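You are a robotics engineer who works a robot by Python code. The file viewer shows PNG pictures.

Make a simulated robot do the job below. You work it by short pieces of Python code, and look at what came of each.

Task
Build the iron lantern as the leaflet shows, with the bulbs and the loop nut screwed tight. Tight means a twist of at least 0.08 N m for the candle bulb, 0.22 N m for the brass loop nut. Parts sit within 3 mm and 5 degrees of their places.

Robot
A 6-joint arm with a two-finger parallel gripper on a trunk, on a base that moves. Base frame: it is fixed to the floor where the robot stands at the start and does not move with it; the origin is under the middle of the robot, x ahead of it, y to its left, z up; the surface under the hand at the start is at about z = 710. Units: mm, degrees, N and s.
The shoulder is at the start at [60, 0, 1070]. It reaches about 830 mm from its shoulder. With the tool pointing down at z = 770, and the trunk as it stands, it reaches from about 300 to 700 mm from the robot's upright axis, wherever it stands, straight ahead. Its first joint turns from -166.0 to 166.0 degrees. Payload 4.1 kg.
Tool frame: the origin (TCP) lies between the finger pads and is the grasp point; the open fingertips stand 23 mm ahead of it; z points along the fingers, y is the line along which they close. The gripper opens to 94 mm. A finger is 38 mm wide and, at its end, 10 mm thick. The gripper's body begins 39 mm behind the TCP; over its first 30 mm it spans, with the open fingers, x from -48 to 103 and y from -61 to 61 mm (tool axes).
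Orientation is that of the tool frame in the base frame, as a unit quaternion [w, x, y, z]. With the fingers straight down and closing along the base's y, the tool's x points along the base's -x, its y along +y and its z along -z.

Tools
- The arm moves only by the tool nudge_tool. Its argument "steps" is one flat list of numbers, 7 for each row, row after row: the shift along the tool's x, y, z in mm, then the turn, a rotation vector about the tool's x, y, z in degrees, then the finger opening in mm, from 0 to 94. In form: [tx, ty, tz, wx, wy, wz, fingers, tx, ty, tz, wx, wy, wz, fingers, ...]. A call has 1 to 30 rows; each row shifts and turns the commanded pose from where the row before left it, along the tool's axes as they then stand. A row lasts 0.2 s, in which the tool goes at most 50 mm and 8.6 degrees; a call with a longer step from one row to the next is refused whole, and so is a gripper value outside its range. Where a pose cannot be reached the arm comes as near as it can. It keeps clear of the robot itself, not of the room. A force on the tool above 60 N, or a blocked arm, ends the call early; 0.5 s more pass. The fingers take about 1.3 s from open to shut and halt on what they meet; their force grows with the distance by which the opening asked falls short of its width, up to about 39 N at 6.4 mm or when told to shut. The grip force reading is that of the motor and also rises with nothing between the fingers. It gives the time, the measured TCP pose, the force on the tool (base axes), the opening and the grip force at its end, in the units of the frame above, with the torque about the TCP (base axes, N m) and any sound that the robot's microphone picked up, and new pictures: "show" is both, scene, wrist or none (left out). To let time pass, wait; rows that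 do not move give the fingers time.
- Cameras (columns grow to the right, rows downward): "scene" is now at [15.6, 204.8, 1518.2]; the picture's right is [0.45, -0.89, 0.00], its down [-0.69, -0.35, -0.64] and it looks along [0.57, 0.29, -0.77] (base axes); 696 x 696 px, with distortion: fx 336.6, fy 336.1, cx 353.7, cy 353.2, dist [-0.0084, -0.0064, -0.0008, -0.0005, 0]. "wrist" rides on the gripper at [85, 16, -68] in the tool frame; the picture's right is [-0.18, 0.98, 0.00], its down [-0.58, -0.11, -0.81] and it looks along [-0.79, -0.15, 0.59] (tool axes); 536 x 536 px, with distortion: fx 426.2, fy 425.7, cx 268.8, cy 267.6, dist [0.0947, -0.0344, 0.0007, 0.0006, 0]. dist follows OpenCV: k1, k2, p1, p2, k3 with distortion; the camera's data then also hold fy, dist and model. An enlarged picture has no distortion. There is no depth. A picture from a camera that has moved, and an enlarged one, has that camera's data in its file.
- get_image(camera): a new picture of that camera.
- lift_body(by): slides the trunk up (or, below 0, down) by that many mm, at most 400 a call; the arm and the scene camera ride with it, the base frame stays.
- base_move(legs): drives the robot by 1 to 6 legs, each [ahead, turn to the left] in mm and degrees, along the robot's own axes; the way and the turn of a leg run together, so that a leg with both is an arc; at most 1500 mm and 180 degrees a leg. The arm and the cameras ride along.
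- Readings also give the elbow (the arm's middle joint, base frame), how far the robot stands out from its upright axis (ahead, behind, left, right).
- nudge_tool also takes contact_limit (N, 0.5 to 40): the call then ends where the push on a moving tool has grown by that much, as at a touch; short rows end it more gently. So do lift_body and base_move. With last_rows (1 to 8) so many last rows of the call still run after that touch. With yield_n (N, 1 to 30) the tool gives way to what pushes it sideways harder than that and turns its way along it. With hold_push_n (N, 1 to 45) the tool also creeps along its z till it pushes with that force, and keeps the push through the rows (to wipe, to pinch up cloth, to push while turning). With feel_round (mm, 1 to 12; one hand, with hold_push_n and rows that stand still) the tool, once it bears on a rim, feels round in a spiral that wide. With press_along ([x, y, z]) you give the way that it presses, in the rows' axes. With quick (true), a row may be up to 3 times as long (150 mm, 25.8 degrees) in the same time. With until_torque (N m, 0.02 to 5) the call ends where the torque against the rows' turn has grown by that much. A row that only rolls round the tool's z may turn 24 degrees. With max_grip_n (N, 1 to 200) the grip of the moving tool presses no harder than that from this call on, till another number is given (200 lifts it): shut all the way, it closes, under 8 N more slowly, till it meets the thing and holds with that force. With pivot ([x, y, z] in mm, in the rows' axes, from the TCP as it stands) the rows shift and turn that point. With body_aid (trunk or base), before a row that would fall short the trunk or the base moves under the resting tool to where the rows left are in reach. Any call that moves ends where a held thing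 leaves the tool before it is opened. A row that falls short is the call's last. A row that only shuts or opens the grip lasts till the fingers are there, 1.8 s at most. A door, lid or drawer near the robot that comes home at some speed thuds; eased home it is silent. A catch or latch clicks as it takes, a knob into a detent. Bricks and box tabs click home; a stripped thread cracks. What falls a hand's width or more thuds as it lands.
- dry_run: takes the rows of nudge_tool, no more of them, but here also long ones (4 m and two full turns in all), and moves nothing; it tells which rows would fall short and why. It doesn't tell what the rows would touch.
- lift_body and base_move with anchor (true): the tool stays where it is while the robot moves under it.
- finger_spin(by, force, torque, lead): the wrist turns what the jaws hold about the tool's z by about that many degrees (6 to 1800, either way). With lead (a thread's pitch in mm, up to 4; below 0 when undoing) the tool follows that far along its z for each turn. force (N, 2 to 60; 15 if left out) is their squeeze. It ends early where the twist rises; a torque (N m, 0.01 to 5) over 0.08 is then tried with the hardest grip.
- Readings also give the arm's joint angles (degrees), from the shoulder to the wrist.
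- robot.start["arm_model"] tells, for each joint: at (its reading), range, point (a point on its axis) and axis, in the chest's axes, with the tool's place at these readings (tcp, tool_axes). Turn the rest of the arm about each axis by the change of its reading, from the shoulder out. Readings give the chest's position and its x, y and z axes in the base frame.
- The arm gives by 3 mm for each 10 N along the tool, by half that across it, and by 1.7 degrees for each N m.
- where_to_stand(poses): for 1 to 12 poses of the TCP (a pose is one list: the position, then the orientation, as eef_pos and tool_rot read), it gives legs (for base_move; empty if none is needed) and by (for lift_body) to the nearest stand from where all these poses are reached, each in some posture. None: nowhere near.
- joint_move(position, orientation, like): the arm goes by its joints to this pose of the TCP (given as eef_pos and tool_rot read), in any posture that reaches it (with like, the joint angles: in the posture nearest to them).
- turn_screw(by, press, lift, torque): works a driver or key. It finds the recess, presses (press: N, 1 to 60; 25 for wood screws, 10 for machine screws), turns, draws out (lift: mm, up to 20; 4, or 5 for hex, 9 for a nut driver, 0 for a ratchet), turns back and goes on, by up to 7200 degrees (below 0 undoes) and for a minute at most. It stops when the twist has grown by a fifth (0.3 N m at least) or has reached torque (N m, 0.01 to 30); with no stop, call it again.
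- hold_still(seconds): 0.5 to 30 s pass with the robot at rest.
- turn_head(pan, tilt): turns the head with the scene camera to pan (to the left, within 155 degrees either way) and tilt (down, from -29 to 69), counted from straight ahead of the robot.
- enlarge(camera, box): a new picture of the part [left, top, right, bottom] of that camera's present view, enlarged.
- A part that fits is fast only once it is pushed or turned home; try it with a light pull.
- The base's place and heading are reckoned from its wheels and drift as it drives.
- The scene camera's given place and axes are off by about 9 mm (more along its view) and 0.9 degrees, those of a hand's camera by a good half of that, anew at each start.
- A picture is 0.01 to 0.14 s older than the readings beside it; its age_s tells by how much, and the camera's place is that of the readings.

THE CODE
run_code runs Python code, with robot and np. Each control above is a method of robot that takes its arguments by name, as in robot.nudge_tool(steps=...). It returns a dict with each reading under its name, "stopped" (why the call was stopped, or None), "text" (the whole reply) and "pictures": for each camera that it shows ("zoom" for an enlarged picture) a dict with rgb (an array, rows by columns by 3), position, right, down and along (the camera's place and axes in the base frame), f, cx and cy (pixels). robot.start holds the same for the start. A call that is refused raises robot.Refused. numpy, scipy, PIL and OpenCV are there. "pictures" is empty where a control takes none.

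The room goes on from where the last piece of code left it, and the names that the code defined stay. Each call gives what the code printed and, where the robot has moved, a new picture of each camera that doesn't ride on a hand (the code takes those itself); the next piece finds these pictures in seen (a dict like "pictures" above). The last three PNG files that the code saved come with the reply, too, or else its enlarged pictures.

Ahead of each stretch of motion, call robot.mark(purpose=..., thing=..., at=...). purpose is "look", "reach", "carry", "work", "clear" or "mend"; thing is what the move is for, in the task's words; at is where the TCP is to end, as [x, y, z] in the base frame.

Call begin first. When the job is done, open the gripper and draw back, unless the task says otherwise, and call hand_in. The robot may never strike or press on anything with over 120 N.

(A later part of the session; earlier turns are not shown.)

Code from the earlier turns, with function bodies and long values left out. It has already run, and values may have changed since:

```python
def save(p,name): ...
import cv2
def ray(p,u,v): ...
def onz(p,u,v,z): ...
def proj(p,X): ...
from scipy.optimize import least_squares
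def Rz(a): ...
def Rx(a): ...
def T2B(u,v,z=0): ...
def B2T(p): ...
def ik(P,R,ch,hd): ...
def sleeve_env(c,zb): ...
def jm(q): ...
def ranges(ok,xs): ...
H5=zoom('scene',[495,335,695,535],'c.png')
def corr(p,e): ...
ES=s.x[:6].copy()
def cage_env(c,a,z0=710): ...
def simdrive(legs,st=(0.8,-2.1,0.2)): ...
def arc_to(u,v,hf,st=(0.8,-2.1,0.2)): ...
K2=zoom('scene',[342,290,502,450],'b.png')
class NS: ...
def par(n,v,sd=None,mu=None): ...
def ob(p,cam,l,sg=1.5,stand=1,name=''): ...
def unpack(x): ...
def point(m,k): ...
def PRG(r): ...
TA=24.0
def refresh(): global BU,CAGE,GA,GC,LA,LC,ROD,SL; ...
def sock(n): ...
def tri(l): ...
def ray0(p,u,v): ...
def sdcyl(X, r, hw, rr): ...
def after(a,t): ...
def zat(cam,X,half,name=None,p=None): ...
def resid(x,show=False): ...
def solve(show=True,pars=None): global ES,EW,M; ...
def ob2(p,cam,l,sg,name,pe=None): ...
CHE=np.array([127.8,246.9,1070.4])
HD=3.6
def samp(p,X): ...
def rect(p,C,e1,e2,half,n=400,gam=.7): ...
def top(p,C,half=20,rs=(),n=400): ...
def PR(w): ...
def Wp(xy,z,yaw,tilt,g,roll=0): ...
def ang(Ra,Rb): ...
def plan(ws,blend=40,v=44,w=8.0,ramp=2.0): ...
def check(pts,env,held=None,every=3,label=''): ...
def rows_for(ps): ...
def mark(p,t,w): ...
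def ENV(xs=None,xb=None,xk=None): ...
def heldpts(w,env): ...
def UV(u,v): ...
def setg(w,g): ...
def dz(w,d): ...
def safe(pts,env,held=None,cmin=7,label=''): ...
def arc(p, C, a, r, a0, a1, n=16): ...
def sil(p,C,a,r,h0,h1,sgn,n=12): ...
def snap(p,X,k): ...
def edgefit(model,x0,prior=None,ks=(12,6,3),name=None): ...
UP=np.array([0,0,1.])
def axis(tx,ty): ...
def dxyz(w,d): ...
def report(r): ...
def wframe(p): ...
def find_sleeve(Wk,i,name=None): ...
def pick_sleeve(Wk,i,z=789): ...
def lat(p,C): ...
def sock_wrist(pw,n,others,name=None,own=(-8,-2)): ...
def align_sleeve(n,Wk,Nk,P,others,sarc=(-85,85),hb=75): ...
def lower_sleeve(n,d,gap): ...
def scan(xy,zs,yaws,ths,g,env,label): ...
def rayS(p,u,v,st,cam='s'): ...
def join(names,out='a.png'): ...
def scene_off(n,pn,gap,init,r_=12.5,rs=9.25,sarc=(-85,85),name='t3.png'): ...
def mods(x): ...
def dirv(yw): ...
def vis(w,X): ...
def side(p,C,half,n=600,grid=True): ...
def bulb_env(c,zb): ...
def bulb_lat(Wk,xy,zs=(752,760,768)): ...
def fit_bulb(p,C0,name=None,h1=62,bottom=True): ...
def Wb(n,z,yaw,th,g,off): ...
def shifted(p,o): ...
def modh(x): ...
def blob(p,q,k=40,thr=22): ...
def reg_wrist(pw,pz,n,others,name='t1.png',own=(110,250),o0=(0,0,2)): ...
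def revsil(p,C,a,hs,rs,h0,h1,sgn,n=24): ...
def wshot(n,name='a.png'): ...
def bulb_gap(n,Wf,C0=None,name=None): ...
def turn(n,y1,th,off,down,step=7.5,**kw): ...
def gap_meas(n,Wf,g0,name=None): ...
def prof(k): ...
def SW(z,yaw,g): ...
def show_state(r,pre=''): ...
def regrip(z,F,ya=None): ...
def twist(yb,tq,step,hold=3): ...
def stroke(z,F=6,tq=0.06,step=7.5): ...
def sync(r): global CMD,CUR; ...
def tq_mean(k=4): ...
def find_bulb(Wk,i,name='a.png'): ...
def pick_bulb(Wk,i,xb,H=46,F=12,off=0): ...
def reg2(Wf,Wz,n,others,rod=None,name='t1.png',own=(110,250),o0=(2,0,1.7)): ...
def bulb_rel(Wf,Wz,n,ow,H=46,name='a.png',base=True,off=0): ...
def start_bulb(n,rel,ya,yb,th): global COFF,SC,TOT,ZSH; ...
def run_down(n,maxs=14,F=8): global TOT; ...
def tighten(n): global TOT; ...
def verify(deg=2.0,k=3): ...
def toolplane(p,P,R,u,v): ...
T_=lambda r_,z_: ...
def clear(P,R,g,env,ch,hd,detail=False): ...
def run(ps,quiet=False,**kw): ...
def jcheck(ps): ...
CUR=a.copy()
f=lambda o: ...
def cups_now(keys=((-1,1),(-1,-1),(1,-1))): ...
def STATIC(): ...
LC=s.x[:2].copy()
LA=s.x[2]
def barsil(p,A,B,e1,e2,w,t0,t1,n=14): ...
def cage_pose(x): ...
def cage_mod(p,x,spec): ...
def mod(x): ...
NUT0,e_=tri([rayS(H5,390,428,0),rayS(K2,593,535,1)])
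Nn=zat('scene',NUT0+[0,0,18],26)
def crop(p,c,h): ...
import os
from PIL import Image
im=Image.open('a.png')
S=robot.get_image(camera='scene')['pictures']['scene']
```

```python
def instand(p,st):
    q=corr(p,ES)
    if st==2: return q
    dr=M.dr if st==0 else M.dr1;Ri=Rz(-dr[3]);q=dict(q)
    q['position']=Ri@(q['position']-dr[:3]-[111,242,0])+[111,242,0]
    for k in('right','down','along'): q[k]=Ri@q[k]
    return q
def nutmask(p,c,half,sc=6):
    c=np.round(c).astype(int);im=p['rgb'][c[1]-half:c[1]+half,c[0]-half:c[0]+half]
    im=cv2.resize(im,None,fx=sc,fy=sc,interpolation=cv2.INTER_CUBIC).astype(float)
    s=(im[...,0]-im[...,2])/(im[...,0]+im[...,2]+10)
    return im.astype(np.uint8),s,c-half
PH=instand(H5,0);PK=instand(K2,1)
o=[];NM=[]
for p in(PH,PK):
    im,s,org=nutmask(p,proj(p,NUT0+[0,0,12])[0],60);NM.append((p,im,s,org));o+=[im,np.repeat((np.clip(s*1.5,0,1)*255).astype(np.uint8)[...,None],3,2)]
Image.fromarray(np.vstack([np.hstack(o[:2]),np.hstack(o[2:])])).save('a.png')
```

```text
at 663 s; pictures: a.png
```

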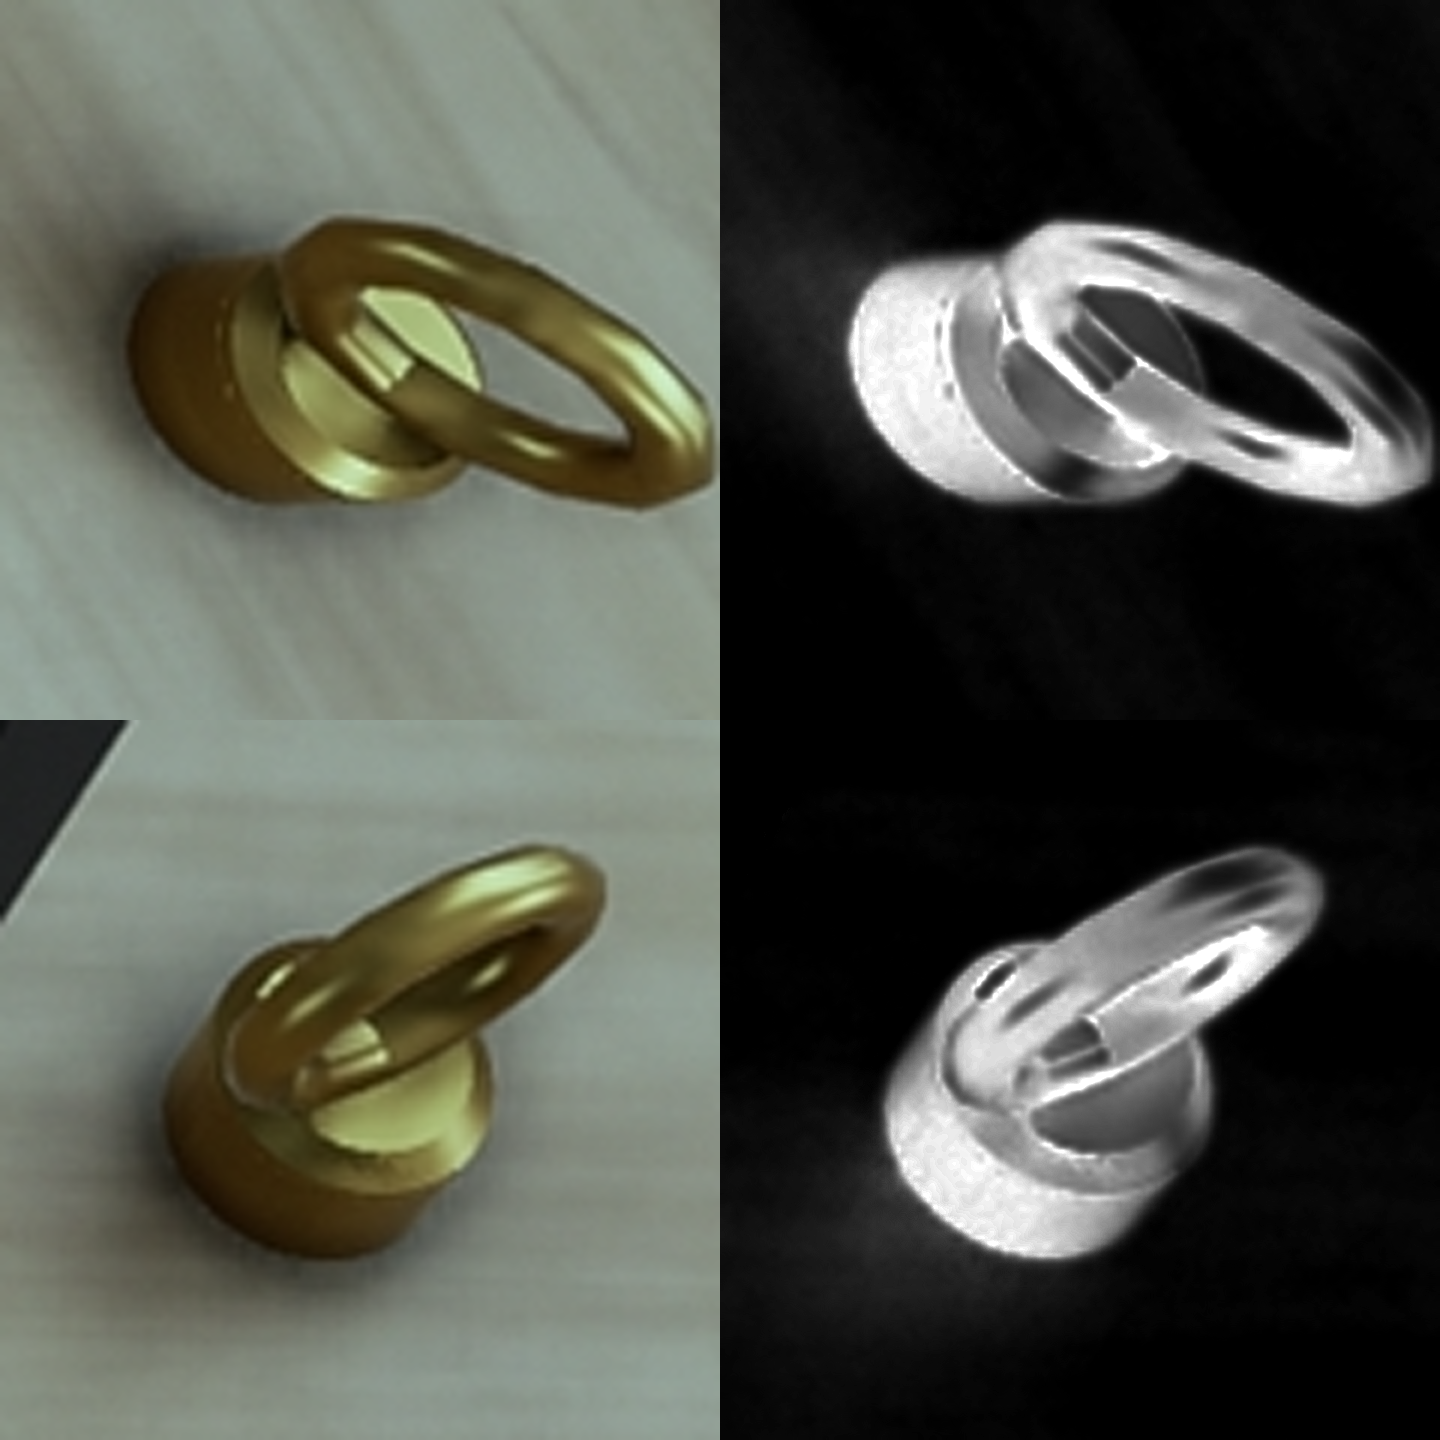

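View /workdir/runs/start0/a.png

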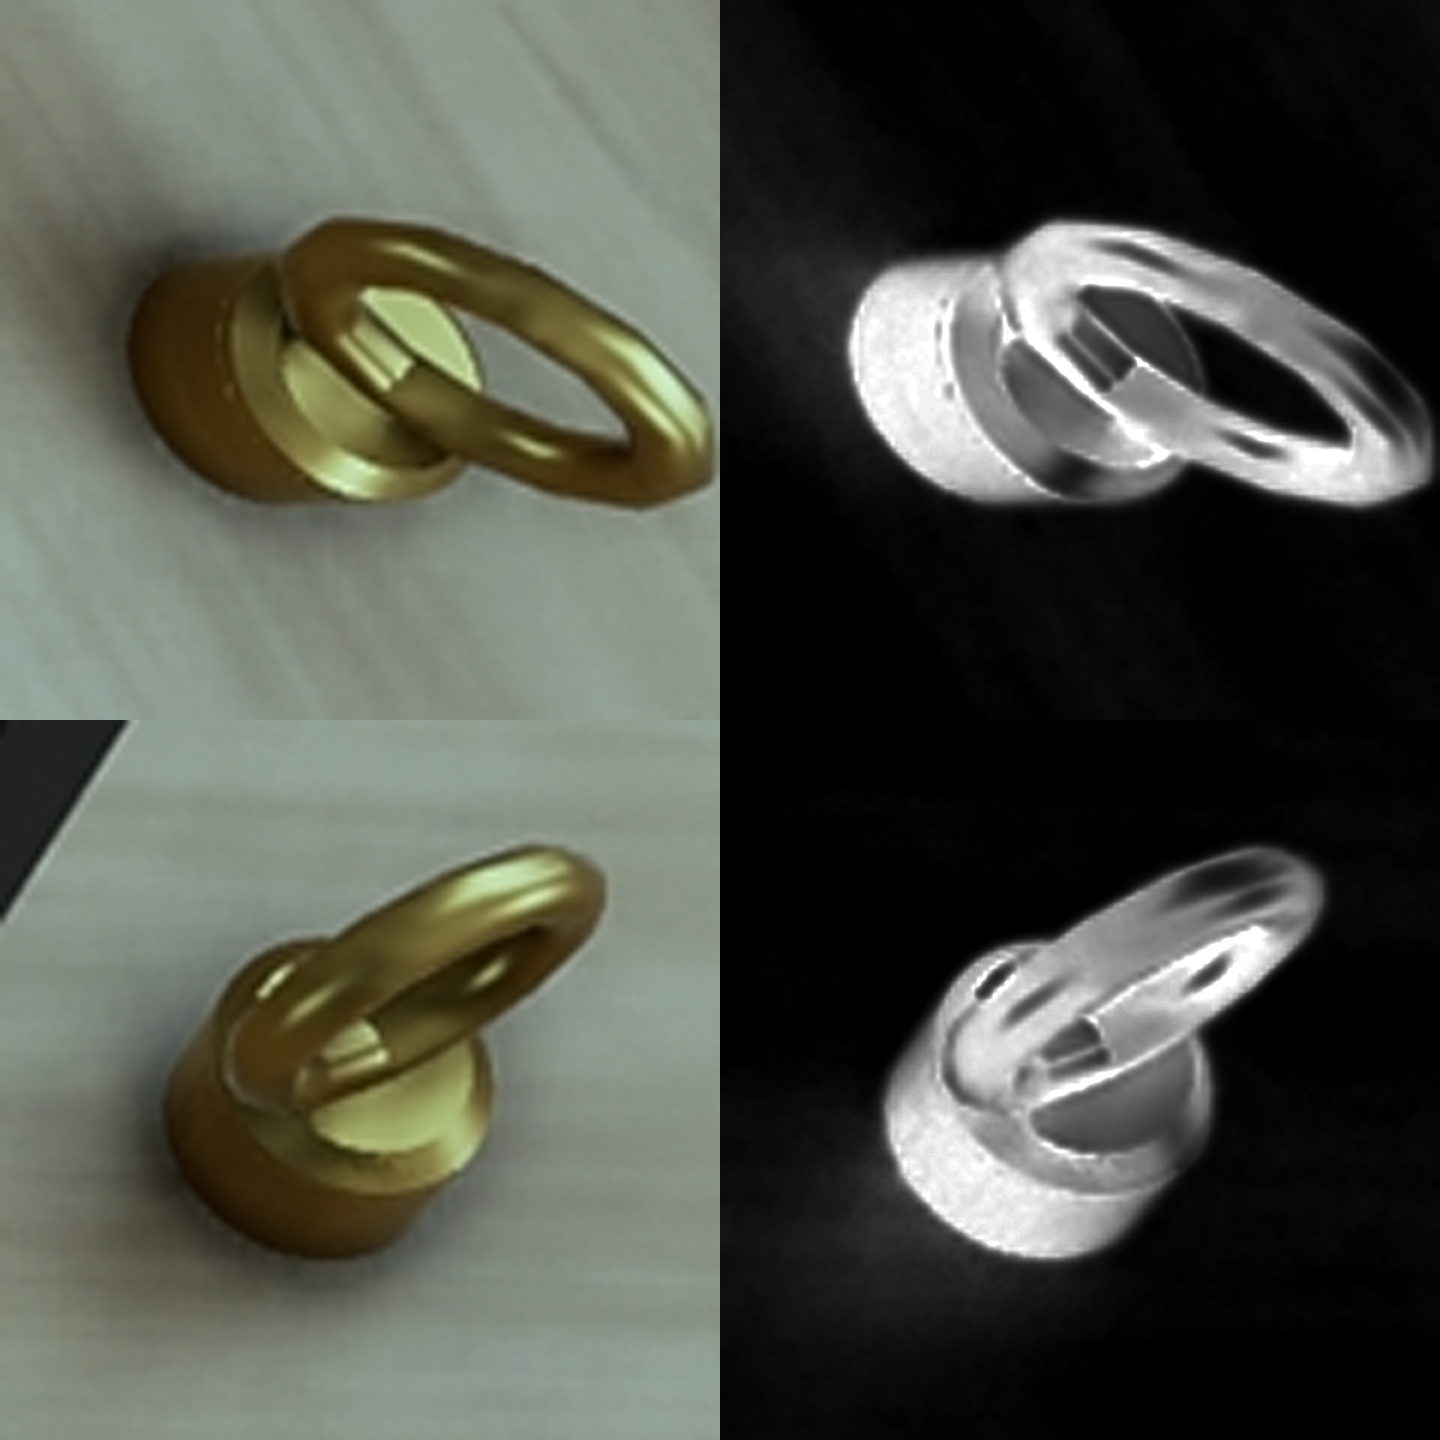

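```python
def px(i,pts): return [(NM[i][3]+(np.array(q)+.5)/6-.5) for q in pts]
ringp=[px(0,[(279,260),(330,219),(400,222),(470,245),(540,268),(600,310),(660,352),(706,410),(712,470),(680,496),(630,507),(560,496),(490,473),(470,322),(530,350),(590,385),(628,432),(580,432),(520,412),(400,286)]),
       px(1,[(u,v-720) for u,v in[(340,932),(400,895),(470,863),(540,845),(590,862),(606,890),(592,935),(550,985),(500,1020),(225,1060),(250,1015),(250,1098),(420,1072)]])]
botp=[px(0,[(165,272),(135,315),(130,360),(145,410),(180,458),(230,491),(270,501)]),px(1,[(u,v-720) for u,v in[(168,1085),(166,1130),(190,1185),(240,1232),(300,1256),(360,1256),(410,1228)]])]
shp=[px(0,[(240,295),(230,345),(245,410),(290,468),(350,498),(400,500),(450,480)]),px(1,[(u,v-720) for u,v in[(235,1120),(290,1168),(350,1192),(410,1192),(465,1165),(492,1105),(483,1055),(300,940),(255,958),(222,1000)]])]
tpp=[px(0,[(283,370),(310,428),(360,462),(410,470)]),px(1,[(u,v-720) for u,v in[(315,1125),(360,1148),(420,1150),(465,1120),(478,1075)]])]
def ringpts(c,a,zc,R_,n=120):
    t=np.linspace(0,2*np.pi,n,endpoint=False);d=np.r_[np.cos(np.radians(a+TA)),np.sin(np.radians(a+TA)),0]
    return np.r_[c,zc]+R_*(np.cos(t)[:,None]*d+np.sin(t)[:,None]*UP)
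def fn(x):
    a,zc,R_,rt,rb,h1,r2,h2=x[4:];o=[]
    for i in(0,1):
        p=NM[i][0];c=x[2*i:2*i+2];X=ringpts(c,a,709.5+zc,R_,720)
        for q in ringp[i]:
            O,d=ray(p,*q);o.append(np.linalg.norm(np.cross(X-O,d),axis=1).min()-rt)
        for pts,z,r_ in((botp,0,rb),(shp,h1,rb),(tpp,h2,r2)):
            for q in pts[i]:
                O,d=ray(p,*q);Y=O+d*(709.5+z-O[2])/d[2];o.append(np.linalg.norm(Y[:2]-c)-r_)
    return np.array(o)
for a0 in(0,45,90,135):
    s=least_squares(fn,[*NUT0[:2],*NUT0[:2],a0,36,17,3.5,13,15,10,18]);print(a0,s.x.round(2),np.sqrt(np.mean(s.fun**2)).round(2))
```

```text
0 [512.16 295.76 512.42 295.7   10.07  33.32  30.88   5.27  13.4   15.94  10.95  20.6 ] 2.1
45 [512.05 295.49 512.33 295.19  53.65  35.65  20.37   5.08  13.33  15.97  10.54  20.18] 1.79
90 [512.03 295.81 512.62 295.2  104.59  28.18  22.53   3.52  13.41  15.83  10.68  20.07] 1.31
135 [512.16 295.9  512.67 295.29 116.13  36.36  16.09   3.67  13.45  15.75  10.77  20.04] 0.25
at 663 s; pictures: none, as the robot has not moved
```

```python
NC=np.array([512.4,295.6]);NA=116.1
CAGE=cage_env(LC,LA,M.zf-280+10.5)
E5=np.vstack([ENV(),CAGE])
w0=Wp([352.6,750.6],1048.5,90.6,0,68)
w1=Wp([352.6,750.6],1135,90.6,0,68)
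w2=Wp(T2B(600,260)[:2],1100,105,0,55)
w3=Wp(NC,900,NA,0,40)
w4=Wp(NC,815,NA,0,40)
ps,pts=plan([w0,w1,w2,w3,w4],blend=[25,120,60])
print(len(ps))
check(pts[pts[:,2]>1100],E5);check(pts[len(pts)//3:],E5);jcheck(ps)
print(robot.dry_run(steps=[float(x) for x in rows_for(np.vstack([w0,ps])).ravel()])['text'])
print(B2T(np.r_[NC,0]))
```

```text
19
 clear (29.0, 'finger', array([ 627.,  542., 1101.])) held - reach 572 jointmargin 35 q6 -43 -77 maxjump 5
 clear (60.8, 'finger', array([ 620.,  470., 1126.])) held - reach 525 jointmargin 14 q6 -52 -132 maxjump 5
min q5 15.0 max step per row [ 6.  7. 10.  0.  7.  8.]
every row is in reach
[588.33  61.63   0.  ]
at 663 s; pictures: scene
```

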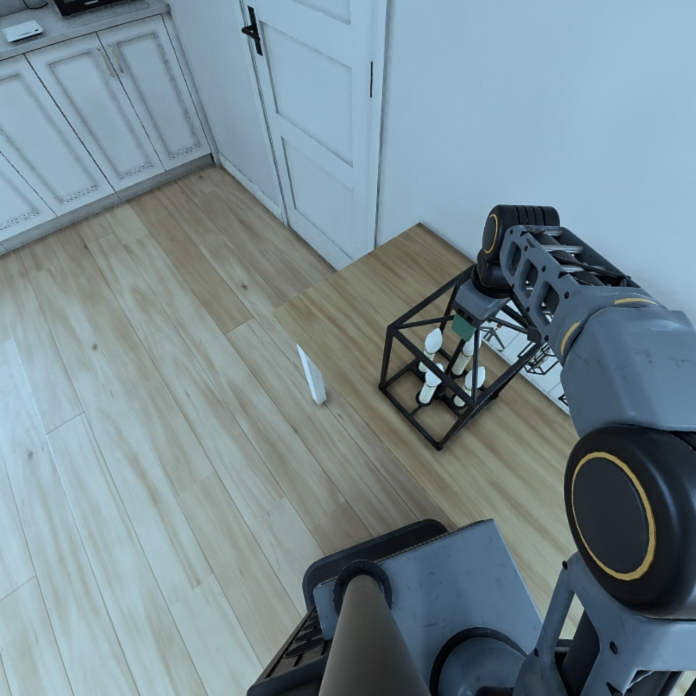

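```python
mark('clear','cage',w1)
r=run([setg(w0,0),w0])
assert abs(PRG(r)[2]-68)<3
mark('reach','brass loop nut',Wp(NC,753,NA,0,40))
r=run(ps)
Wn=robot.get_image(camera='wrist')['pictures']['wrist']
N1=zat('wrist',np.r_[NC,738],85,'z1.png',Wn)
Sg=zat('scene',np.r_[LC,890],110,'z2.png')
save(Wn,'b.png')
Image.fromarray(np.hstack([cv2.resize(N1['rgb'],(696,696)),Sg['rgb']])).save('a.png');os.remove('z1.png');os.remove('z2.png')
```

```text
t=664.9 P=[ 352.3  751.9 1047.6] yaw=90.6 err=[-0.3  1.3 -0.9] rot=[0.22 0.13 0.31] F=[1.0, -0.6, 0.2] T=[-0.01, 0.01, 0.01] g=67.9/0.2 chest=1070.2  
t=669.2 P=[515.8 295.7 814.4] yaw=116.1 err=[ 3.4  0.1 -0.6] rot=[0.15 0.07 0.28] F=[0.8, -0.5, -0.1] T=[0.0, -0.03, 0.0] g=39.6/0.1 chest=1070.2
at 669 s; pictures: scene, b.png, a.png
```

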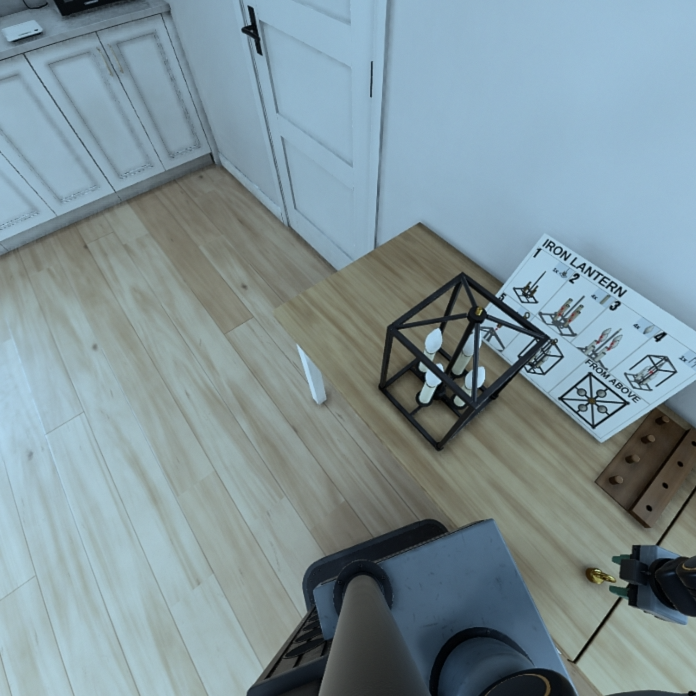

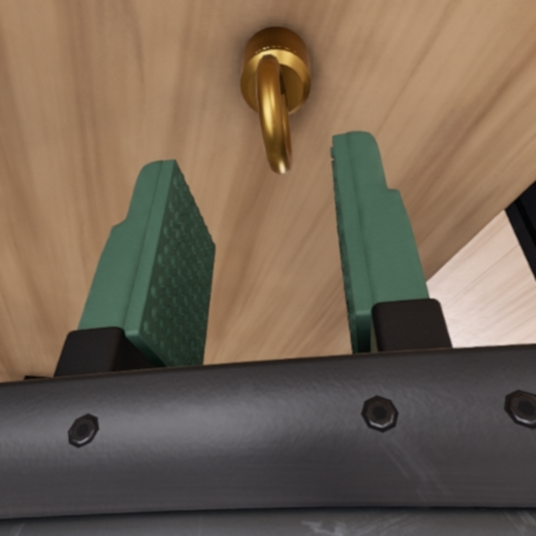

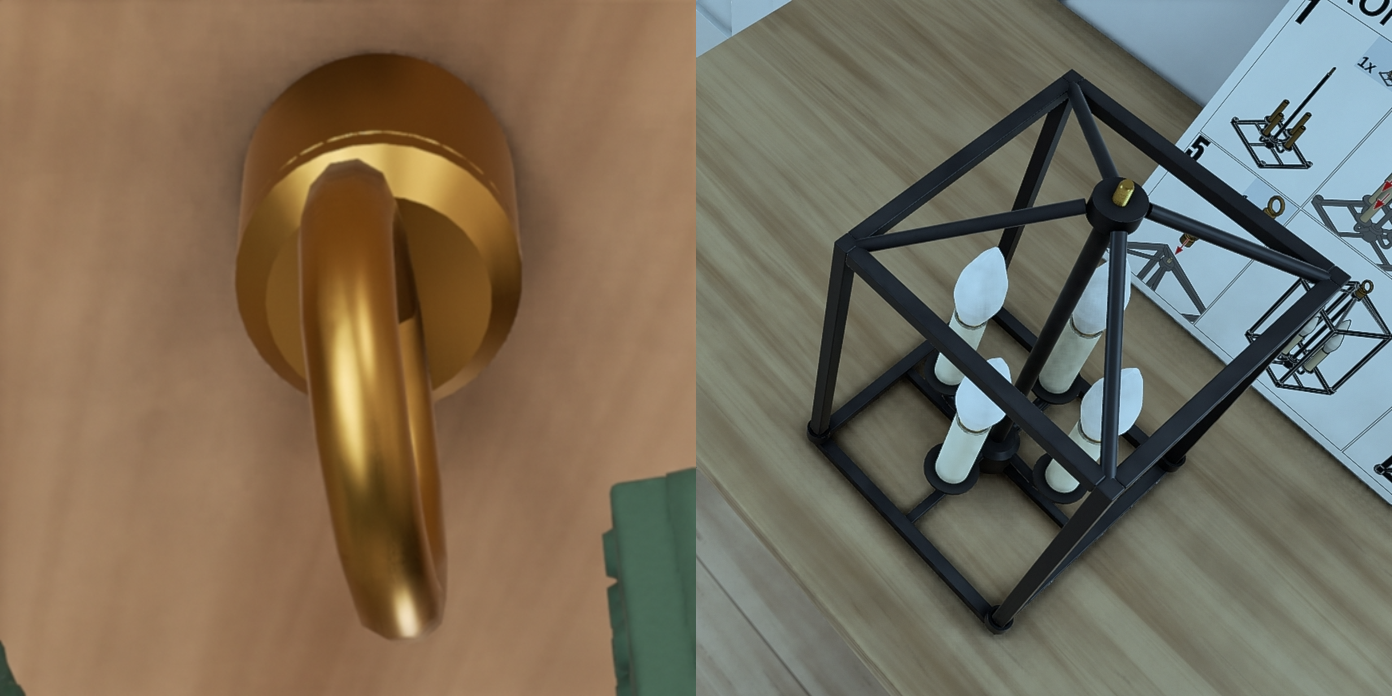

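```python
Sr=zat('scene',np.r_[LC,1062],20)
Sn=zat('scene',np.r_[NC,760],45)
pw=corr(N1,EW);print(N1['rgb'].shape)
Pt,Rt=wframe(corr(Wn,EW)) if False else wframe(Wn);print('TCP wframe',Pt)
sc=N1['rgb'].shape[0]/696
rp=np.array([(299,230),(302,320),(308,400),(320,490),(338,570),(352,615),(405,640),(442,618),(446,540),(438,430),(424,320),(345,160),(313,180),(383,175)])*sc
def nut_mod(x,p=pw,z0=711.2):
    c=x[:2];rb,h1,r2,h2=x[2:6]
    return [(p,arc(p,np.r_[c,z0],UP,rb,-75,75,20)),(p,arc(p,np.r_[c,z0+h1],UP,rb,90,135,8)),(p,arc(p,np.r_[c,z0+h1],UP,rb,-135,-90,8)),
            (p,sil(p,np.r_[c,z0],UP,rb,2,h1-2,1)),(p,sil(p,np.r_[c,z0],UP,rb,2,h1-2,-1)),
            (p,arc(p,np.r_[c,z0+h2],UP,r2,45,130,10)),(p,arc(p,np.r_[c,z0+h2],UP,r2,-130,-45,10)),(p,arc(p,np.r_[c,z0+h1],UP,rb,-70,70,14))]
c0=onz(pw,378*sc,300*sc,731.2);print(c0)
x,res,sd=edgefit(nut_mod,[*c0[:2],13.4,16,10.6,20],ks=(10,5,3),name='c.png');print(x,res,sd)
def fr(y):
    X=ringpts(x[:2],y[0],711.2+y[1],y[2],720)
    return [np.linalg.norm(np.cross(X-O,d),axis=1).min()-y[3] for O,d in (ray(pw,*q) for q in rp)]
s=least_squares(fr,[116,36,16,3.5]);print(s.x,np.round(s.fun,2))
Image.fromarray(np.hstack([Sr['rgb'],Sn['rgb']])).save('a.png')
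```

```text
(536, 536, 3)
TCP wframe [514.72 292.79 813.85]
[510.48 293.98 731.2 ]
[510.12 294.44  13.39  16.75  10.41  19.8 ] 0.27658084994422216 [0.04 0.04 0.03 0.11 0.03 0.15]
[115.67  36.32  15.77   3.94] [-0.16 -0.29 -0.15 -0.04 -0.1   0.13 -0.14  0.36  0.12  0.19  0.12  0.05 -0.01 -0.09]
at 669 s; pictures: c.png, a.png
```

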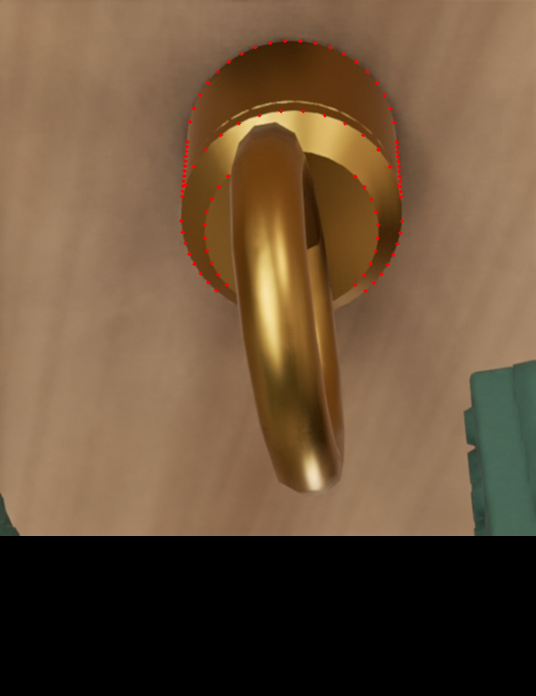

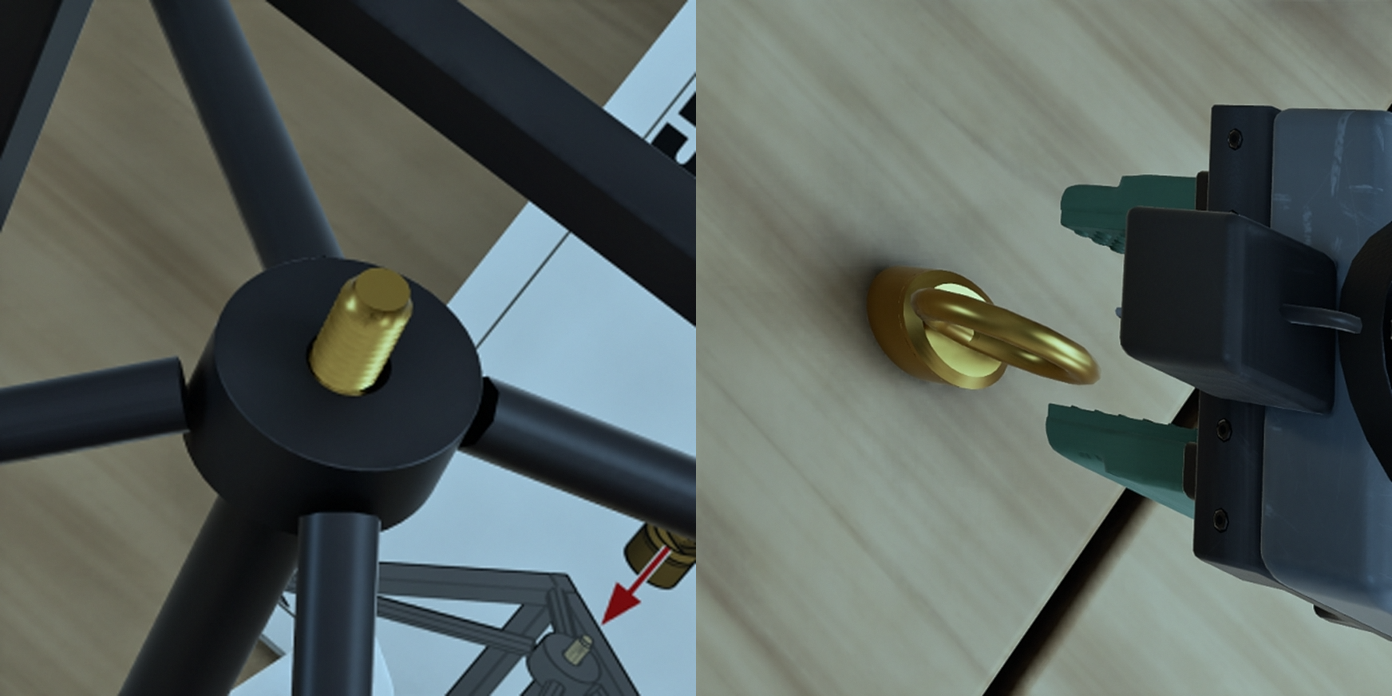

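```python
g0=CUR.copy();g0[:2]+=[-4.3,0.8];g0[2]=790;g0[3]=115.6;g0[6]=26
g1=g0.copy();g1[2]=756.8
ps,pts=plan([CUR,g0,g1],blend=15,v=22)
mark('reach','brass loop nut',g1)
r=run(ps)
assert not r['stopped'] and abs(r['wrist_force'][2])<3
Wn2=robot.get_image(camera='wrist')['pictures']['wrist']
N2=zat('wrist',np.r_[NC,735],110,None,Wn2)
Pt2,_=wframe(Wn2);print(Pt2)
pw2=corr(N2,EW)
def nm2(x):
    o=nut_mod(x[:6],pw,x[6])+[m for i,m in enumerate(nut_mod(x[:6],pw2,x[6])) if i in(0,3,4,7)]
    return o
x2,res,sd=edgefit(lambda y:[m for i,m in enumerate(nut_mod(np.r_[y[:2],x[2:]],pw2,y[2])) if i in(0,3,4,7)],[*x[:2],711.2],ks=(14,6,3),name='a.png');print(x2,res,sd,x2-Pt2)
```

```text
t=670.6 P=[511.4 295.5 756.5] yaw=115.6 err=[ 3.3 -0.9 -0.3] rot=[ 0.11 -0.04  0.27] F=[-0.8, 0.9, 0.2] T=[-0.01, 0.05, 0.0] g=26.4/0.1 chest=1070.2  
[510.2  293.58 757.19]
[507.45 298.06 705.46] 0.6163952198100915 [0.27 0.46 0.78] [ -2.75   4.47 -51.73]
at 671 s; pictures: scene, a.png
```

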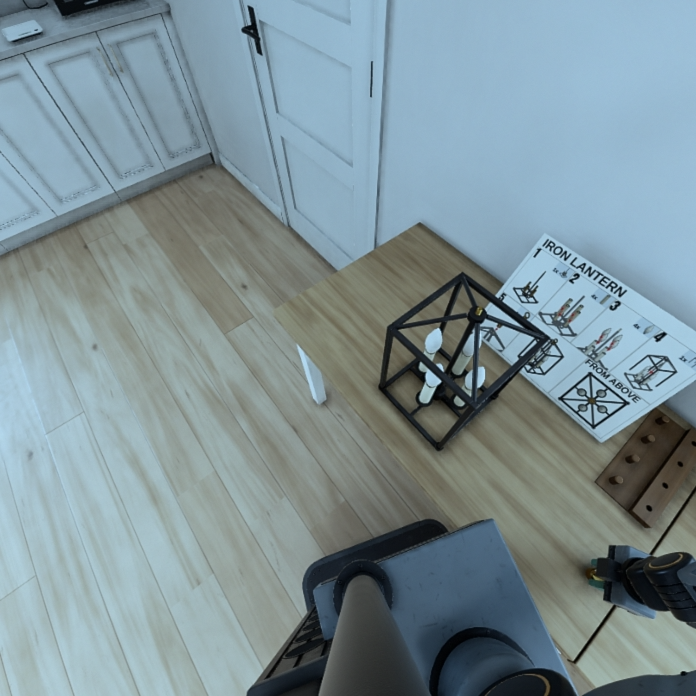

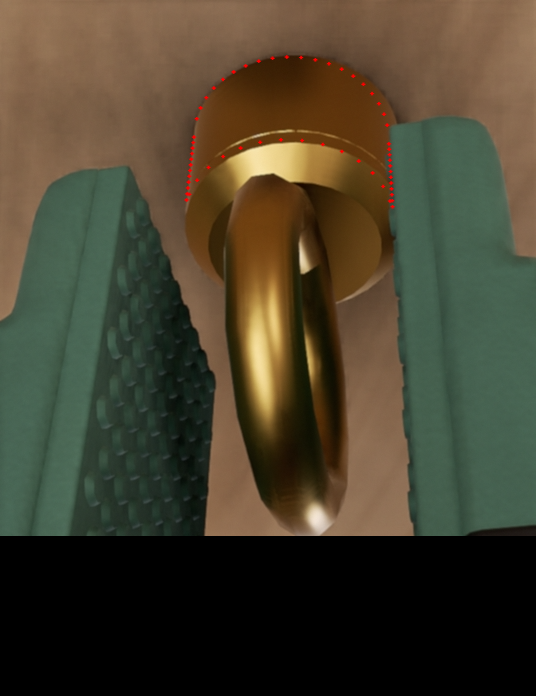

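```python
ND=x[2:].copy()
def nm3(y,p=pw2):
    c=y[:2];z0=y[2];rb,h1,r2,h2=ND
    return [(p,arc(p,np.r_[c,z0],UP,rb,-68,68,24)),(p,arc(p,np.r_[c,z0+h1],UP,rb,-62,62,20)),(p,arc(p,np.r_[c,z0+h2],UP,r2,45,120,10)),(p,arc(p,np.r_[c,z0+h2],UP,r2,-120,-45,10))]
x2,res,sd=edgefit(nm3,[*x[:2],711.2],ks=(8,5,3),name='a.png');print(x2,res,sd,x2-Pt2)
print(tri([(pw['position'],(np.r_[x[:2],723]-pw['position'])/np.linalg.norm(np.r_[x[:2],723]-pw['position'])),(pw2['position'],(x2+[0,0,11.8]-pw2['position'])/np.linalg.norm(x2+[0,0,11.8]-pw2['position']))]))
```

```text
[509.41 294.25 711.43] 0.25175214060248463 [0.1  0.12 0.22] [ -0.79   0.67 -45.75]
(array([510.33, 293.65, 724.38]), [0.36, 0.36])
at 671 s; pictures: a.png
```

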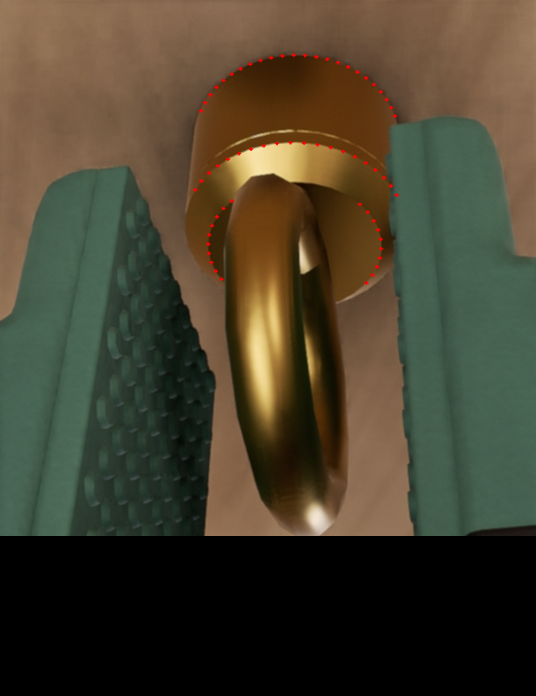

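```python
gq=setg(CUR,0)
OFF=np.array([-0.2,0.5])   # measured minus commanded at the lantern
tgt=np.array([352.8,750.1])-OFF
c1=dz(gq,90)
c2=Wp(T2B(603,330)[:2],1135,170,0,0)
c3=Wp(tgt-0.08*(tgt-c2[:2]),1140,202,0,0)
c4=Wp(tgt,1129,205,0,0)
ps,pts=plan([gq,c1,c2,c3,c4],blend=[60,120,15],ramp=2.5)
held=np.array([[0,0,38,15.],[0,0,10,19]])
print(len(ps));check(pts[:-12],E5,held);jcheck(ps)
test=[c4.copy() for _ in range(4)]
for t_,y_ in zip(test,(125,45,-35,-115)): t_[3]=y_;t_[2]=1112
print(robot.dry_run(steps=[float(x) for x in rows_for(np.vstack([ps,test])).ravel()])['text'])
mark('reach','brass loop nut',gq)
r=run([gq],max_grip_n=24)
Wn3=robot.get_image(camera='wrist')['pictures']['wrist'];save(Wn3,'a.png')
```

```text
18
 clear (40.8, 'finger', array([ 626.,  526., 1137.])) held (14.2, array([ 626.,  526., 1137.])) reach 568 jointmargin 12 q6 -131 -156 maxjump 2
min q5 6.8 max step per row [5. 8. 9. 0. 6. 4.]
every row is in reach
t=671.9 P=[511.3 295.7 756.4] yaw=115.6 err=[ 3.2 -0.7 -0.4] rot=[ 0.11 -0.04  0.27] F=[-0.5, -0.2, 1.1] T=[0.01, 0.0, 0.02] g=7.6/22.7 chest=1070.2 {'mean force': [-0.2, 0.06, 0.17]}
at 672 s; pictures: scene, a.png
```

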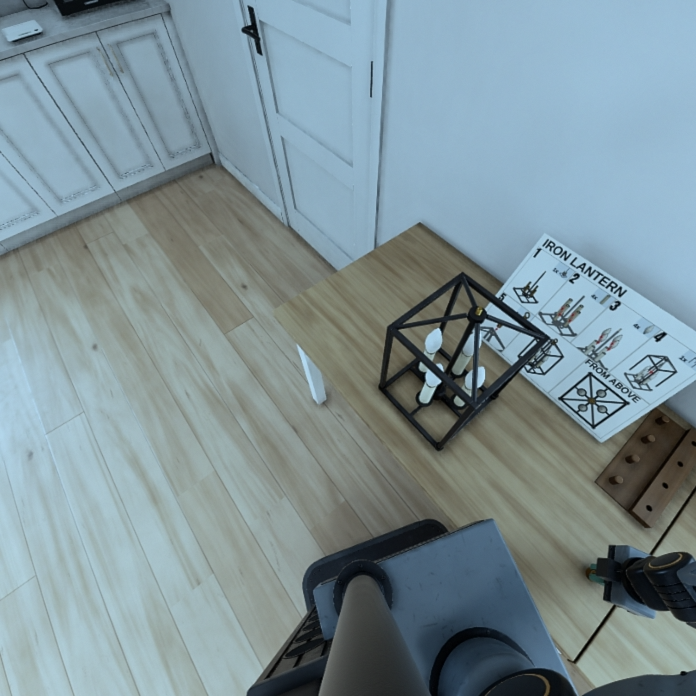

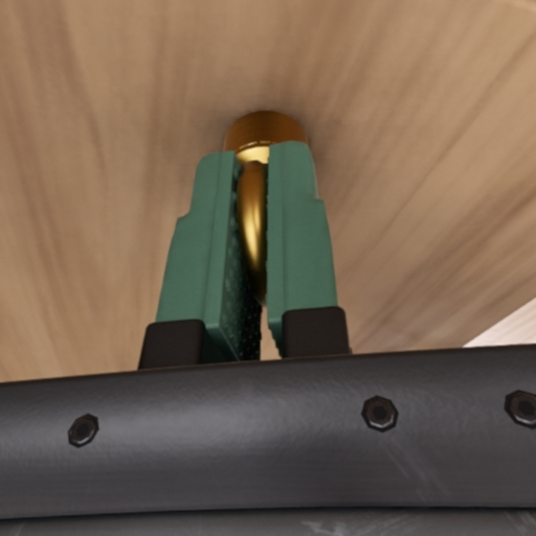

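```python
c2=Wp(T2B(690,310)[:2],1125,170,0,0)
c3=Wp(tgt-0.08*(tgt-c2[:2]),1141,202,0,0)
c4=Wp(tgt,1131,205,0,0)
ps,pts=plan([gq,c1,c2,c3,c4],blend=[60,110,15],ramp=2.5)
print(len(ps));c_,D_,j_=check(pts[:-12],E5,held);q5,dm=jcheck(ps)
assert q5>12 and c_>10
mark('carry','brass loop nut',Wp(tgt,1117,205,0,0))
r=run(ps)
Wh=robot.get_image(camera='wrist')['pictures']['wrist']
Hw=zat('wrist',np.r_[LC,1072],75,None,Wh)
Hs=zat('scene',np.r_[LC,1075],24)
Image.fromarray(np.hstack([np.pad(Hw['rgb'],((0,160),(0,0),(0,0))),Hs['rgb']])).save('a.png')
```

```text
19
 clear (42.2, 'finger', array([ 632.,  526., 1138.])) held (15.4, array([ 632.,  526., 1138.])) reach 572 jointmargin 14 q6 -131 -156 maxjump 2
min q5 6.8 max step per row [5. 8. 6. 0. 6. 2.]
Traceback (most recent call last):
  File "code129", line 6, in <module>
    assert q5>12 and c_>10
           ^^^^^^^^^^^^^^^
AssertionError
at 672 s; pictures: none, as the robot has not moved
```

```python
for w in np.vstack([CUR,ps]): print(B2T(w[:3]).round(),ik(*PR(w),CHE,HD)[0].round(1))
print(r['text'])
```

```text
[585.  64. 757.] [  -4.5   45.4  127.8    0.     6.8 -131.5]
[585.  64. 768.] [  -4.5   43.3  128.6    0.     8.1 -131.5]
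[585.  64. 795.] [  -4.6   37.9  130.5    0.    11.6 -131.5]
[588.  71. 835.] [  -5.9   30.1  132.2    0.    17.7 -131.7]
[595.  89. 872.] [  -9.1   23.6  132.4    0.    24.  -132.3]
[606. 114. 903.] [ -13.7   18.9  131.2    0.    29.9 -133.3]
[617. 140. 933.] [ -18.3   15.4  128.8    0.    35.8 -134.5]
[629. 166. 963.] [ -22.6   12.7  125.6    0.    41.7 -136. ]
[640. 193. 992.] [ -26.6   11.1  121.4    0.    47.6 -137.8]
[ 651.  219. 1022.] [ -30.4   10.3  116.3    0.    53.4 -139.9]
[ 662.  246. 1052.] [ -33.8   10.4  110.5    0.    59.1 -142.3]
[ 671.  275. 1079.] [ -37.5   11.3  104.4    0.    64.3 -144.7]
[ 675.  309. 1102.] [ -41.7   12.7   98.5    0.    68.8 -147.1]
[ 674.  347. 1119.] [ -46.3   14.5   93.1    0.    72.4 -149.1]
[ 668.  387. 1129.] [ -51.1   16.7   88.4    0.    74.9 -150.8]
[ 658.  427. 1134.] [ -55.8   19.1   84.3    0.    76.6 -152.1]
[ 648.  466. 1137.] [ -60.4   22.1   79.5    0.    78.4 -153.6]
[ 637.  506. 1140.] [ -64.6   25.8   73.5    0.    80.7 -155.3]
[ 630.  532. 1136.] [ -67.2   28.8   69.7    0.    81.5 -156.7]
[ 627.  541. 1131.] [ -68.1   29.9   68.7    0.    81.3 -157.3]
t: 671.9
eef_pos: [511.3, 295.7, 756.4]
tool_rot: [-0.001, 0.939, -0.343, 0.0]
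wrist_force: [-0.5, -0.2, 1.1]
mean force: [-0.2, 0.06, 0.17]
ft_torque: [0.01, 0.0, 0.02]
grip_width: 7.6
gripper_force: 22.7
joint angles: [-4.4, 45.5, 0.0, 127.4, 0.7, 7.0, -132.6]
elbow: [433.9, 285.5, 1261.6]
joints allow a turn about the tool's z of: [310.0, -40.0]
trunk travel left (down, up): [-500.0, 90.0]
robot x, y, heading: [128.6, 243.7, 3.8]
stands out: [460.0, 261.0, 278.0, 268.0]
chest position: [128.0, 247.6, 1070.2]
chest axes: [[0.998, 0.0625, 0.0], [-0.0625, 0.998, -0.0001], [0.0, 0.0001, 1.0]]
head pan, tilt: [71.9, 60.0]
at 672 s; pictures: none, as the robot has not moved
```

```python
c2=Wp(T2B(610,330)[:2],1135,170,0,0)
c3=Wp(tgt-0.08*(tgt-c2[:2]),1141,202,0,0)
ps,pts=plan([gq,c1,c2,c3,c4],blend=[60,120,15],ramp=2.5)
c_,D_,j_=check(pts[:-12],E5,held)
assert c_>10
mark('carry','brass loop nut',Wp(tgt,1117,205,0,0))
r=run(ps)
Wh=robot.get_image(camera='wrist')['pictures']['wrist']
Hw=zat('wrist',np.r_[LC,1072],75,None,Wh)
Hs=zat('scene',np.r_[LC,1075],24)
Image.fromarray(np.hstack([np.pad(Hw['rgb'],((0,160),(0,0),(0,0))),Hs['rgb']])).save('a.png');print(r['text'])
```

```text
clear (42.0, 'finger', array([ 626.,  526., 1138.])) held (15.2, array([ 626.,  526., 1138.])) reach 569 jointmargin 12 q6 -131 -156 maxjump 2
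t=676.0 P=[ 354.3  749.2 1130.4] yaw=205.0 err=[ 1.3 -0.4 -0.6] rot=[-0.06 -0.15  0.18] F=[0.3, 0.5, -0.7] T=[0.03, -0.01, -0.03] g=7.6/23.1 chest=1070.2  
t: 676.0
eef_pos: [354.3, 749.2, 1130.4]
tool_rot: [0.001, 0.909, 0.416, 0.001]
wrist_force: [0.3, 0.5, -0.7]
ft_torque: [0.03, -0.01, -0.03]
grip_width: 7.6
gripper_force: 23.1
joint angles: [-68.2, 29.7, 0.0, 69.2, -0.2, 81.0, -157.4]
elbow: [245.3, 427.8, 1325.6]
joints allow a turn about the tool's z of: [330.0, -10.0]
trunk travel left (down, up): [-500.0, 90.0]
robot x, y, heading: [128.5, 243.7, 3.8]
stands out: [357.0, 261.0, 562.0, 268.0]
chest position: [128.0, 247.8, 1070.2]
chest axes: [[0.998, 0.0625, 0.0001], [-0.0625, 0.998, -0.0002], [-0.0001, 0.0002, 1.0]]
head pan, tilt: [71.9, 60.0]
at 676 s; pictures: scene, a.png
```

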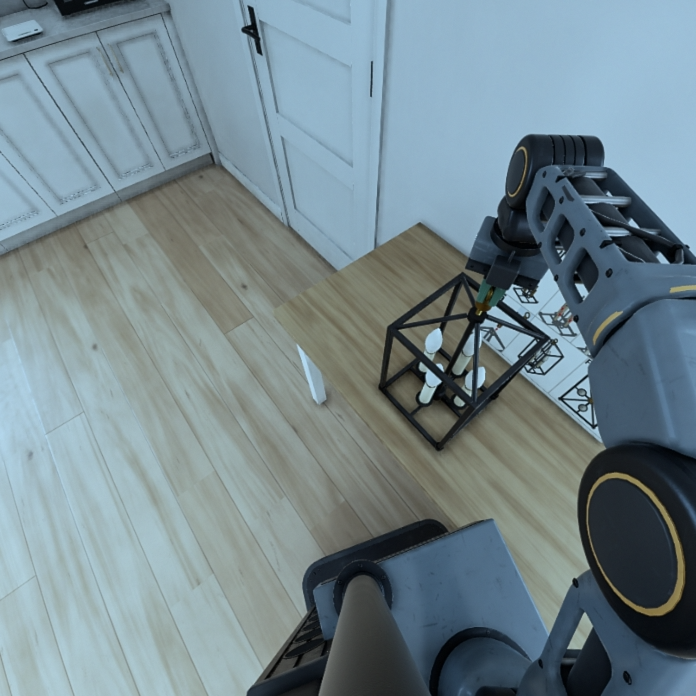

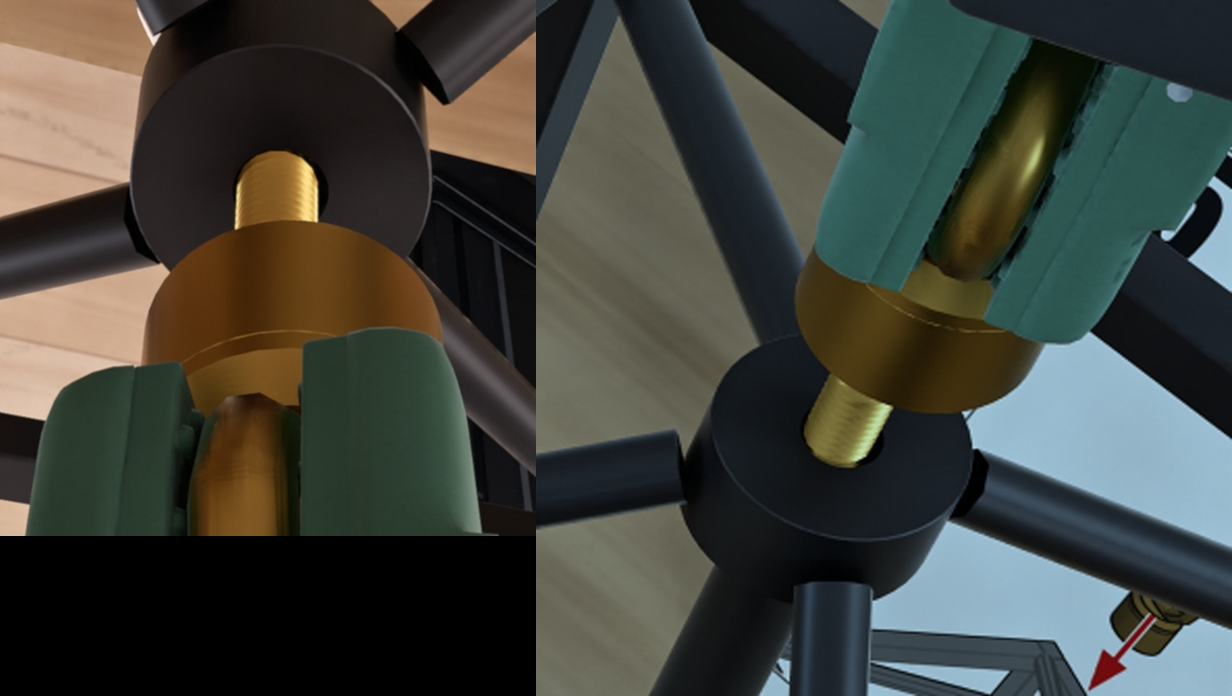

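```python
pw=corr(Hw,EW);psn=corr(Hs,ES)
hw=onz(pw,282,192,1060.7);hs=onz(psn,843-536,433,1059);print(hw,hs,wframe(Wh)[0])
def relmod(y,pw=pw,psn=psn):
    o=[];d=y[6:9];e=np.r_[y[9:11],0];rh,rb,rr=y[11:14]
    for p,H in((pw,y[0:3]),(psn,y[3:6])):
        o+=[(p,arc(p,H,UP,rh,-112,112,36)),(p,arc(p,H+d,UP,rb,-76,76,30)),(p,sil(p,H+e,UP,rr,.5,7,1,8)),(p,sil(p,H+e,UP,rr,.5,7,-1,8))]
    return o
# hand-picked start values
def circ3(p,pts,r_,C0):
    f=lambda C:[np.linalg.norm(onz(p,u,v,C[2])[:2]-C[:2])-r_ for u,v in pts]+[(C[2]-C0[2])*1]
    return least_squares(f,C0).x
Hw0=circ3(pw,[(131,185),(160,110),(220,58),(290,44),(360,66),(415,125),(431,190),(415,252)],15.5,hw)
Nw0=circ3(pw,[(150,310),(185,260),(235,230),(295,219),(360,232),(410,265),(438,315)],13.4,hw+[0,0,24])
Hs0=circ3(psn,[(713-536,410),(730-536,470),(790-536,525),(860-536,541),(930-536,520),(970-536,465)],15.5,hs)
Ns0=circ3(psn,[(796-536,300),(812-536,350),(870-536,398),(930-536,413),(990-536,402),(1036-536,360)],13.4,hs+[0,0,24])
print(Nw0-Hw0,Ns0-Hs0)
y0=np.r_[Hw0,Hs0,(Nw0-Hw0+Ns0-Hs0)/2,0,0,15.5,13.4,4]
def f0(y):
    o=[]
    for p,H,a,b in((pw,y[0:3],[(131,185),(160,110),(220,58),(290,44),(360,66),(415,125),(431,190),(415,252)],[(150,310),(185,260),(235,230),(295,219),(360,232),(410,265),(438,315)]),(psn,y[3:6],[(177,410),(194,470),(254,525),(324,541),(394,520),(434,465)],[(260,300),(276,350),(334,398),(394,413),(454,402),(500,360)])):
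        o+=[np.linalg.norm(onz(p,u,v,H[2])[:2]-H[:2])-y[11] for u,v in a]+[np.linalg.norm(onz(p,u,v,H[2]+y[8])[:2]-H[:2]-y[6:8])-y[12] for u,v in b]
    return np.r_[o,(y-y0)/np.array([50,50,3,50,50,1,50,50,50,1,1,5,1,1])]
y1=least_squares(f0,y0).x;print(y1.round(2));y1[9:11]=[-.4,.4]
y,res,sd=edgefit(relmod,y1,prior=[9,9,2,9,9,1,9,9,9,1,1,1,.3,.3],ks=(7,4,3),name='a.png');print(y.round(2),res,sd.round(2));print('nut minus rod',y[6:8]-y[9:11],'gap to hub',y[8])
```

```text
[ 354.05  749.56 1060.7 ] [ 353.72  750.19 1059.  ] [ 355.12  748.46 1130.34]
[ 1.22 -1.16 24.23] [ 0.11 -2.14 24.05]
[ 353.96  749.38 1060.61  353.35  749.9  1058.95    0.47   -1.47   24.19    0.     -0.     14.79   13.38    4.  ]
[ 353.81  749.53 1060.39  353.31  749.99 1059.      0.41   -1.6    24.33    0.31    0.7    14.98   13.48    3.98] 0.2674310181253352 [0.26 0.2  0.53 0.61 0.59 0.99 0.05 0.04 0.12 0.25 0.21 0.05 0.06 0.02]
nut minus rod [ 0.1 -2.3] gap to hub 24.327984917508996
at 676 s; pictures: a.png
```

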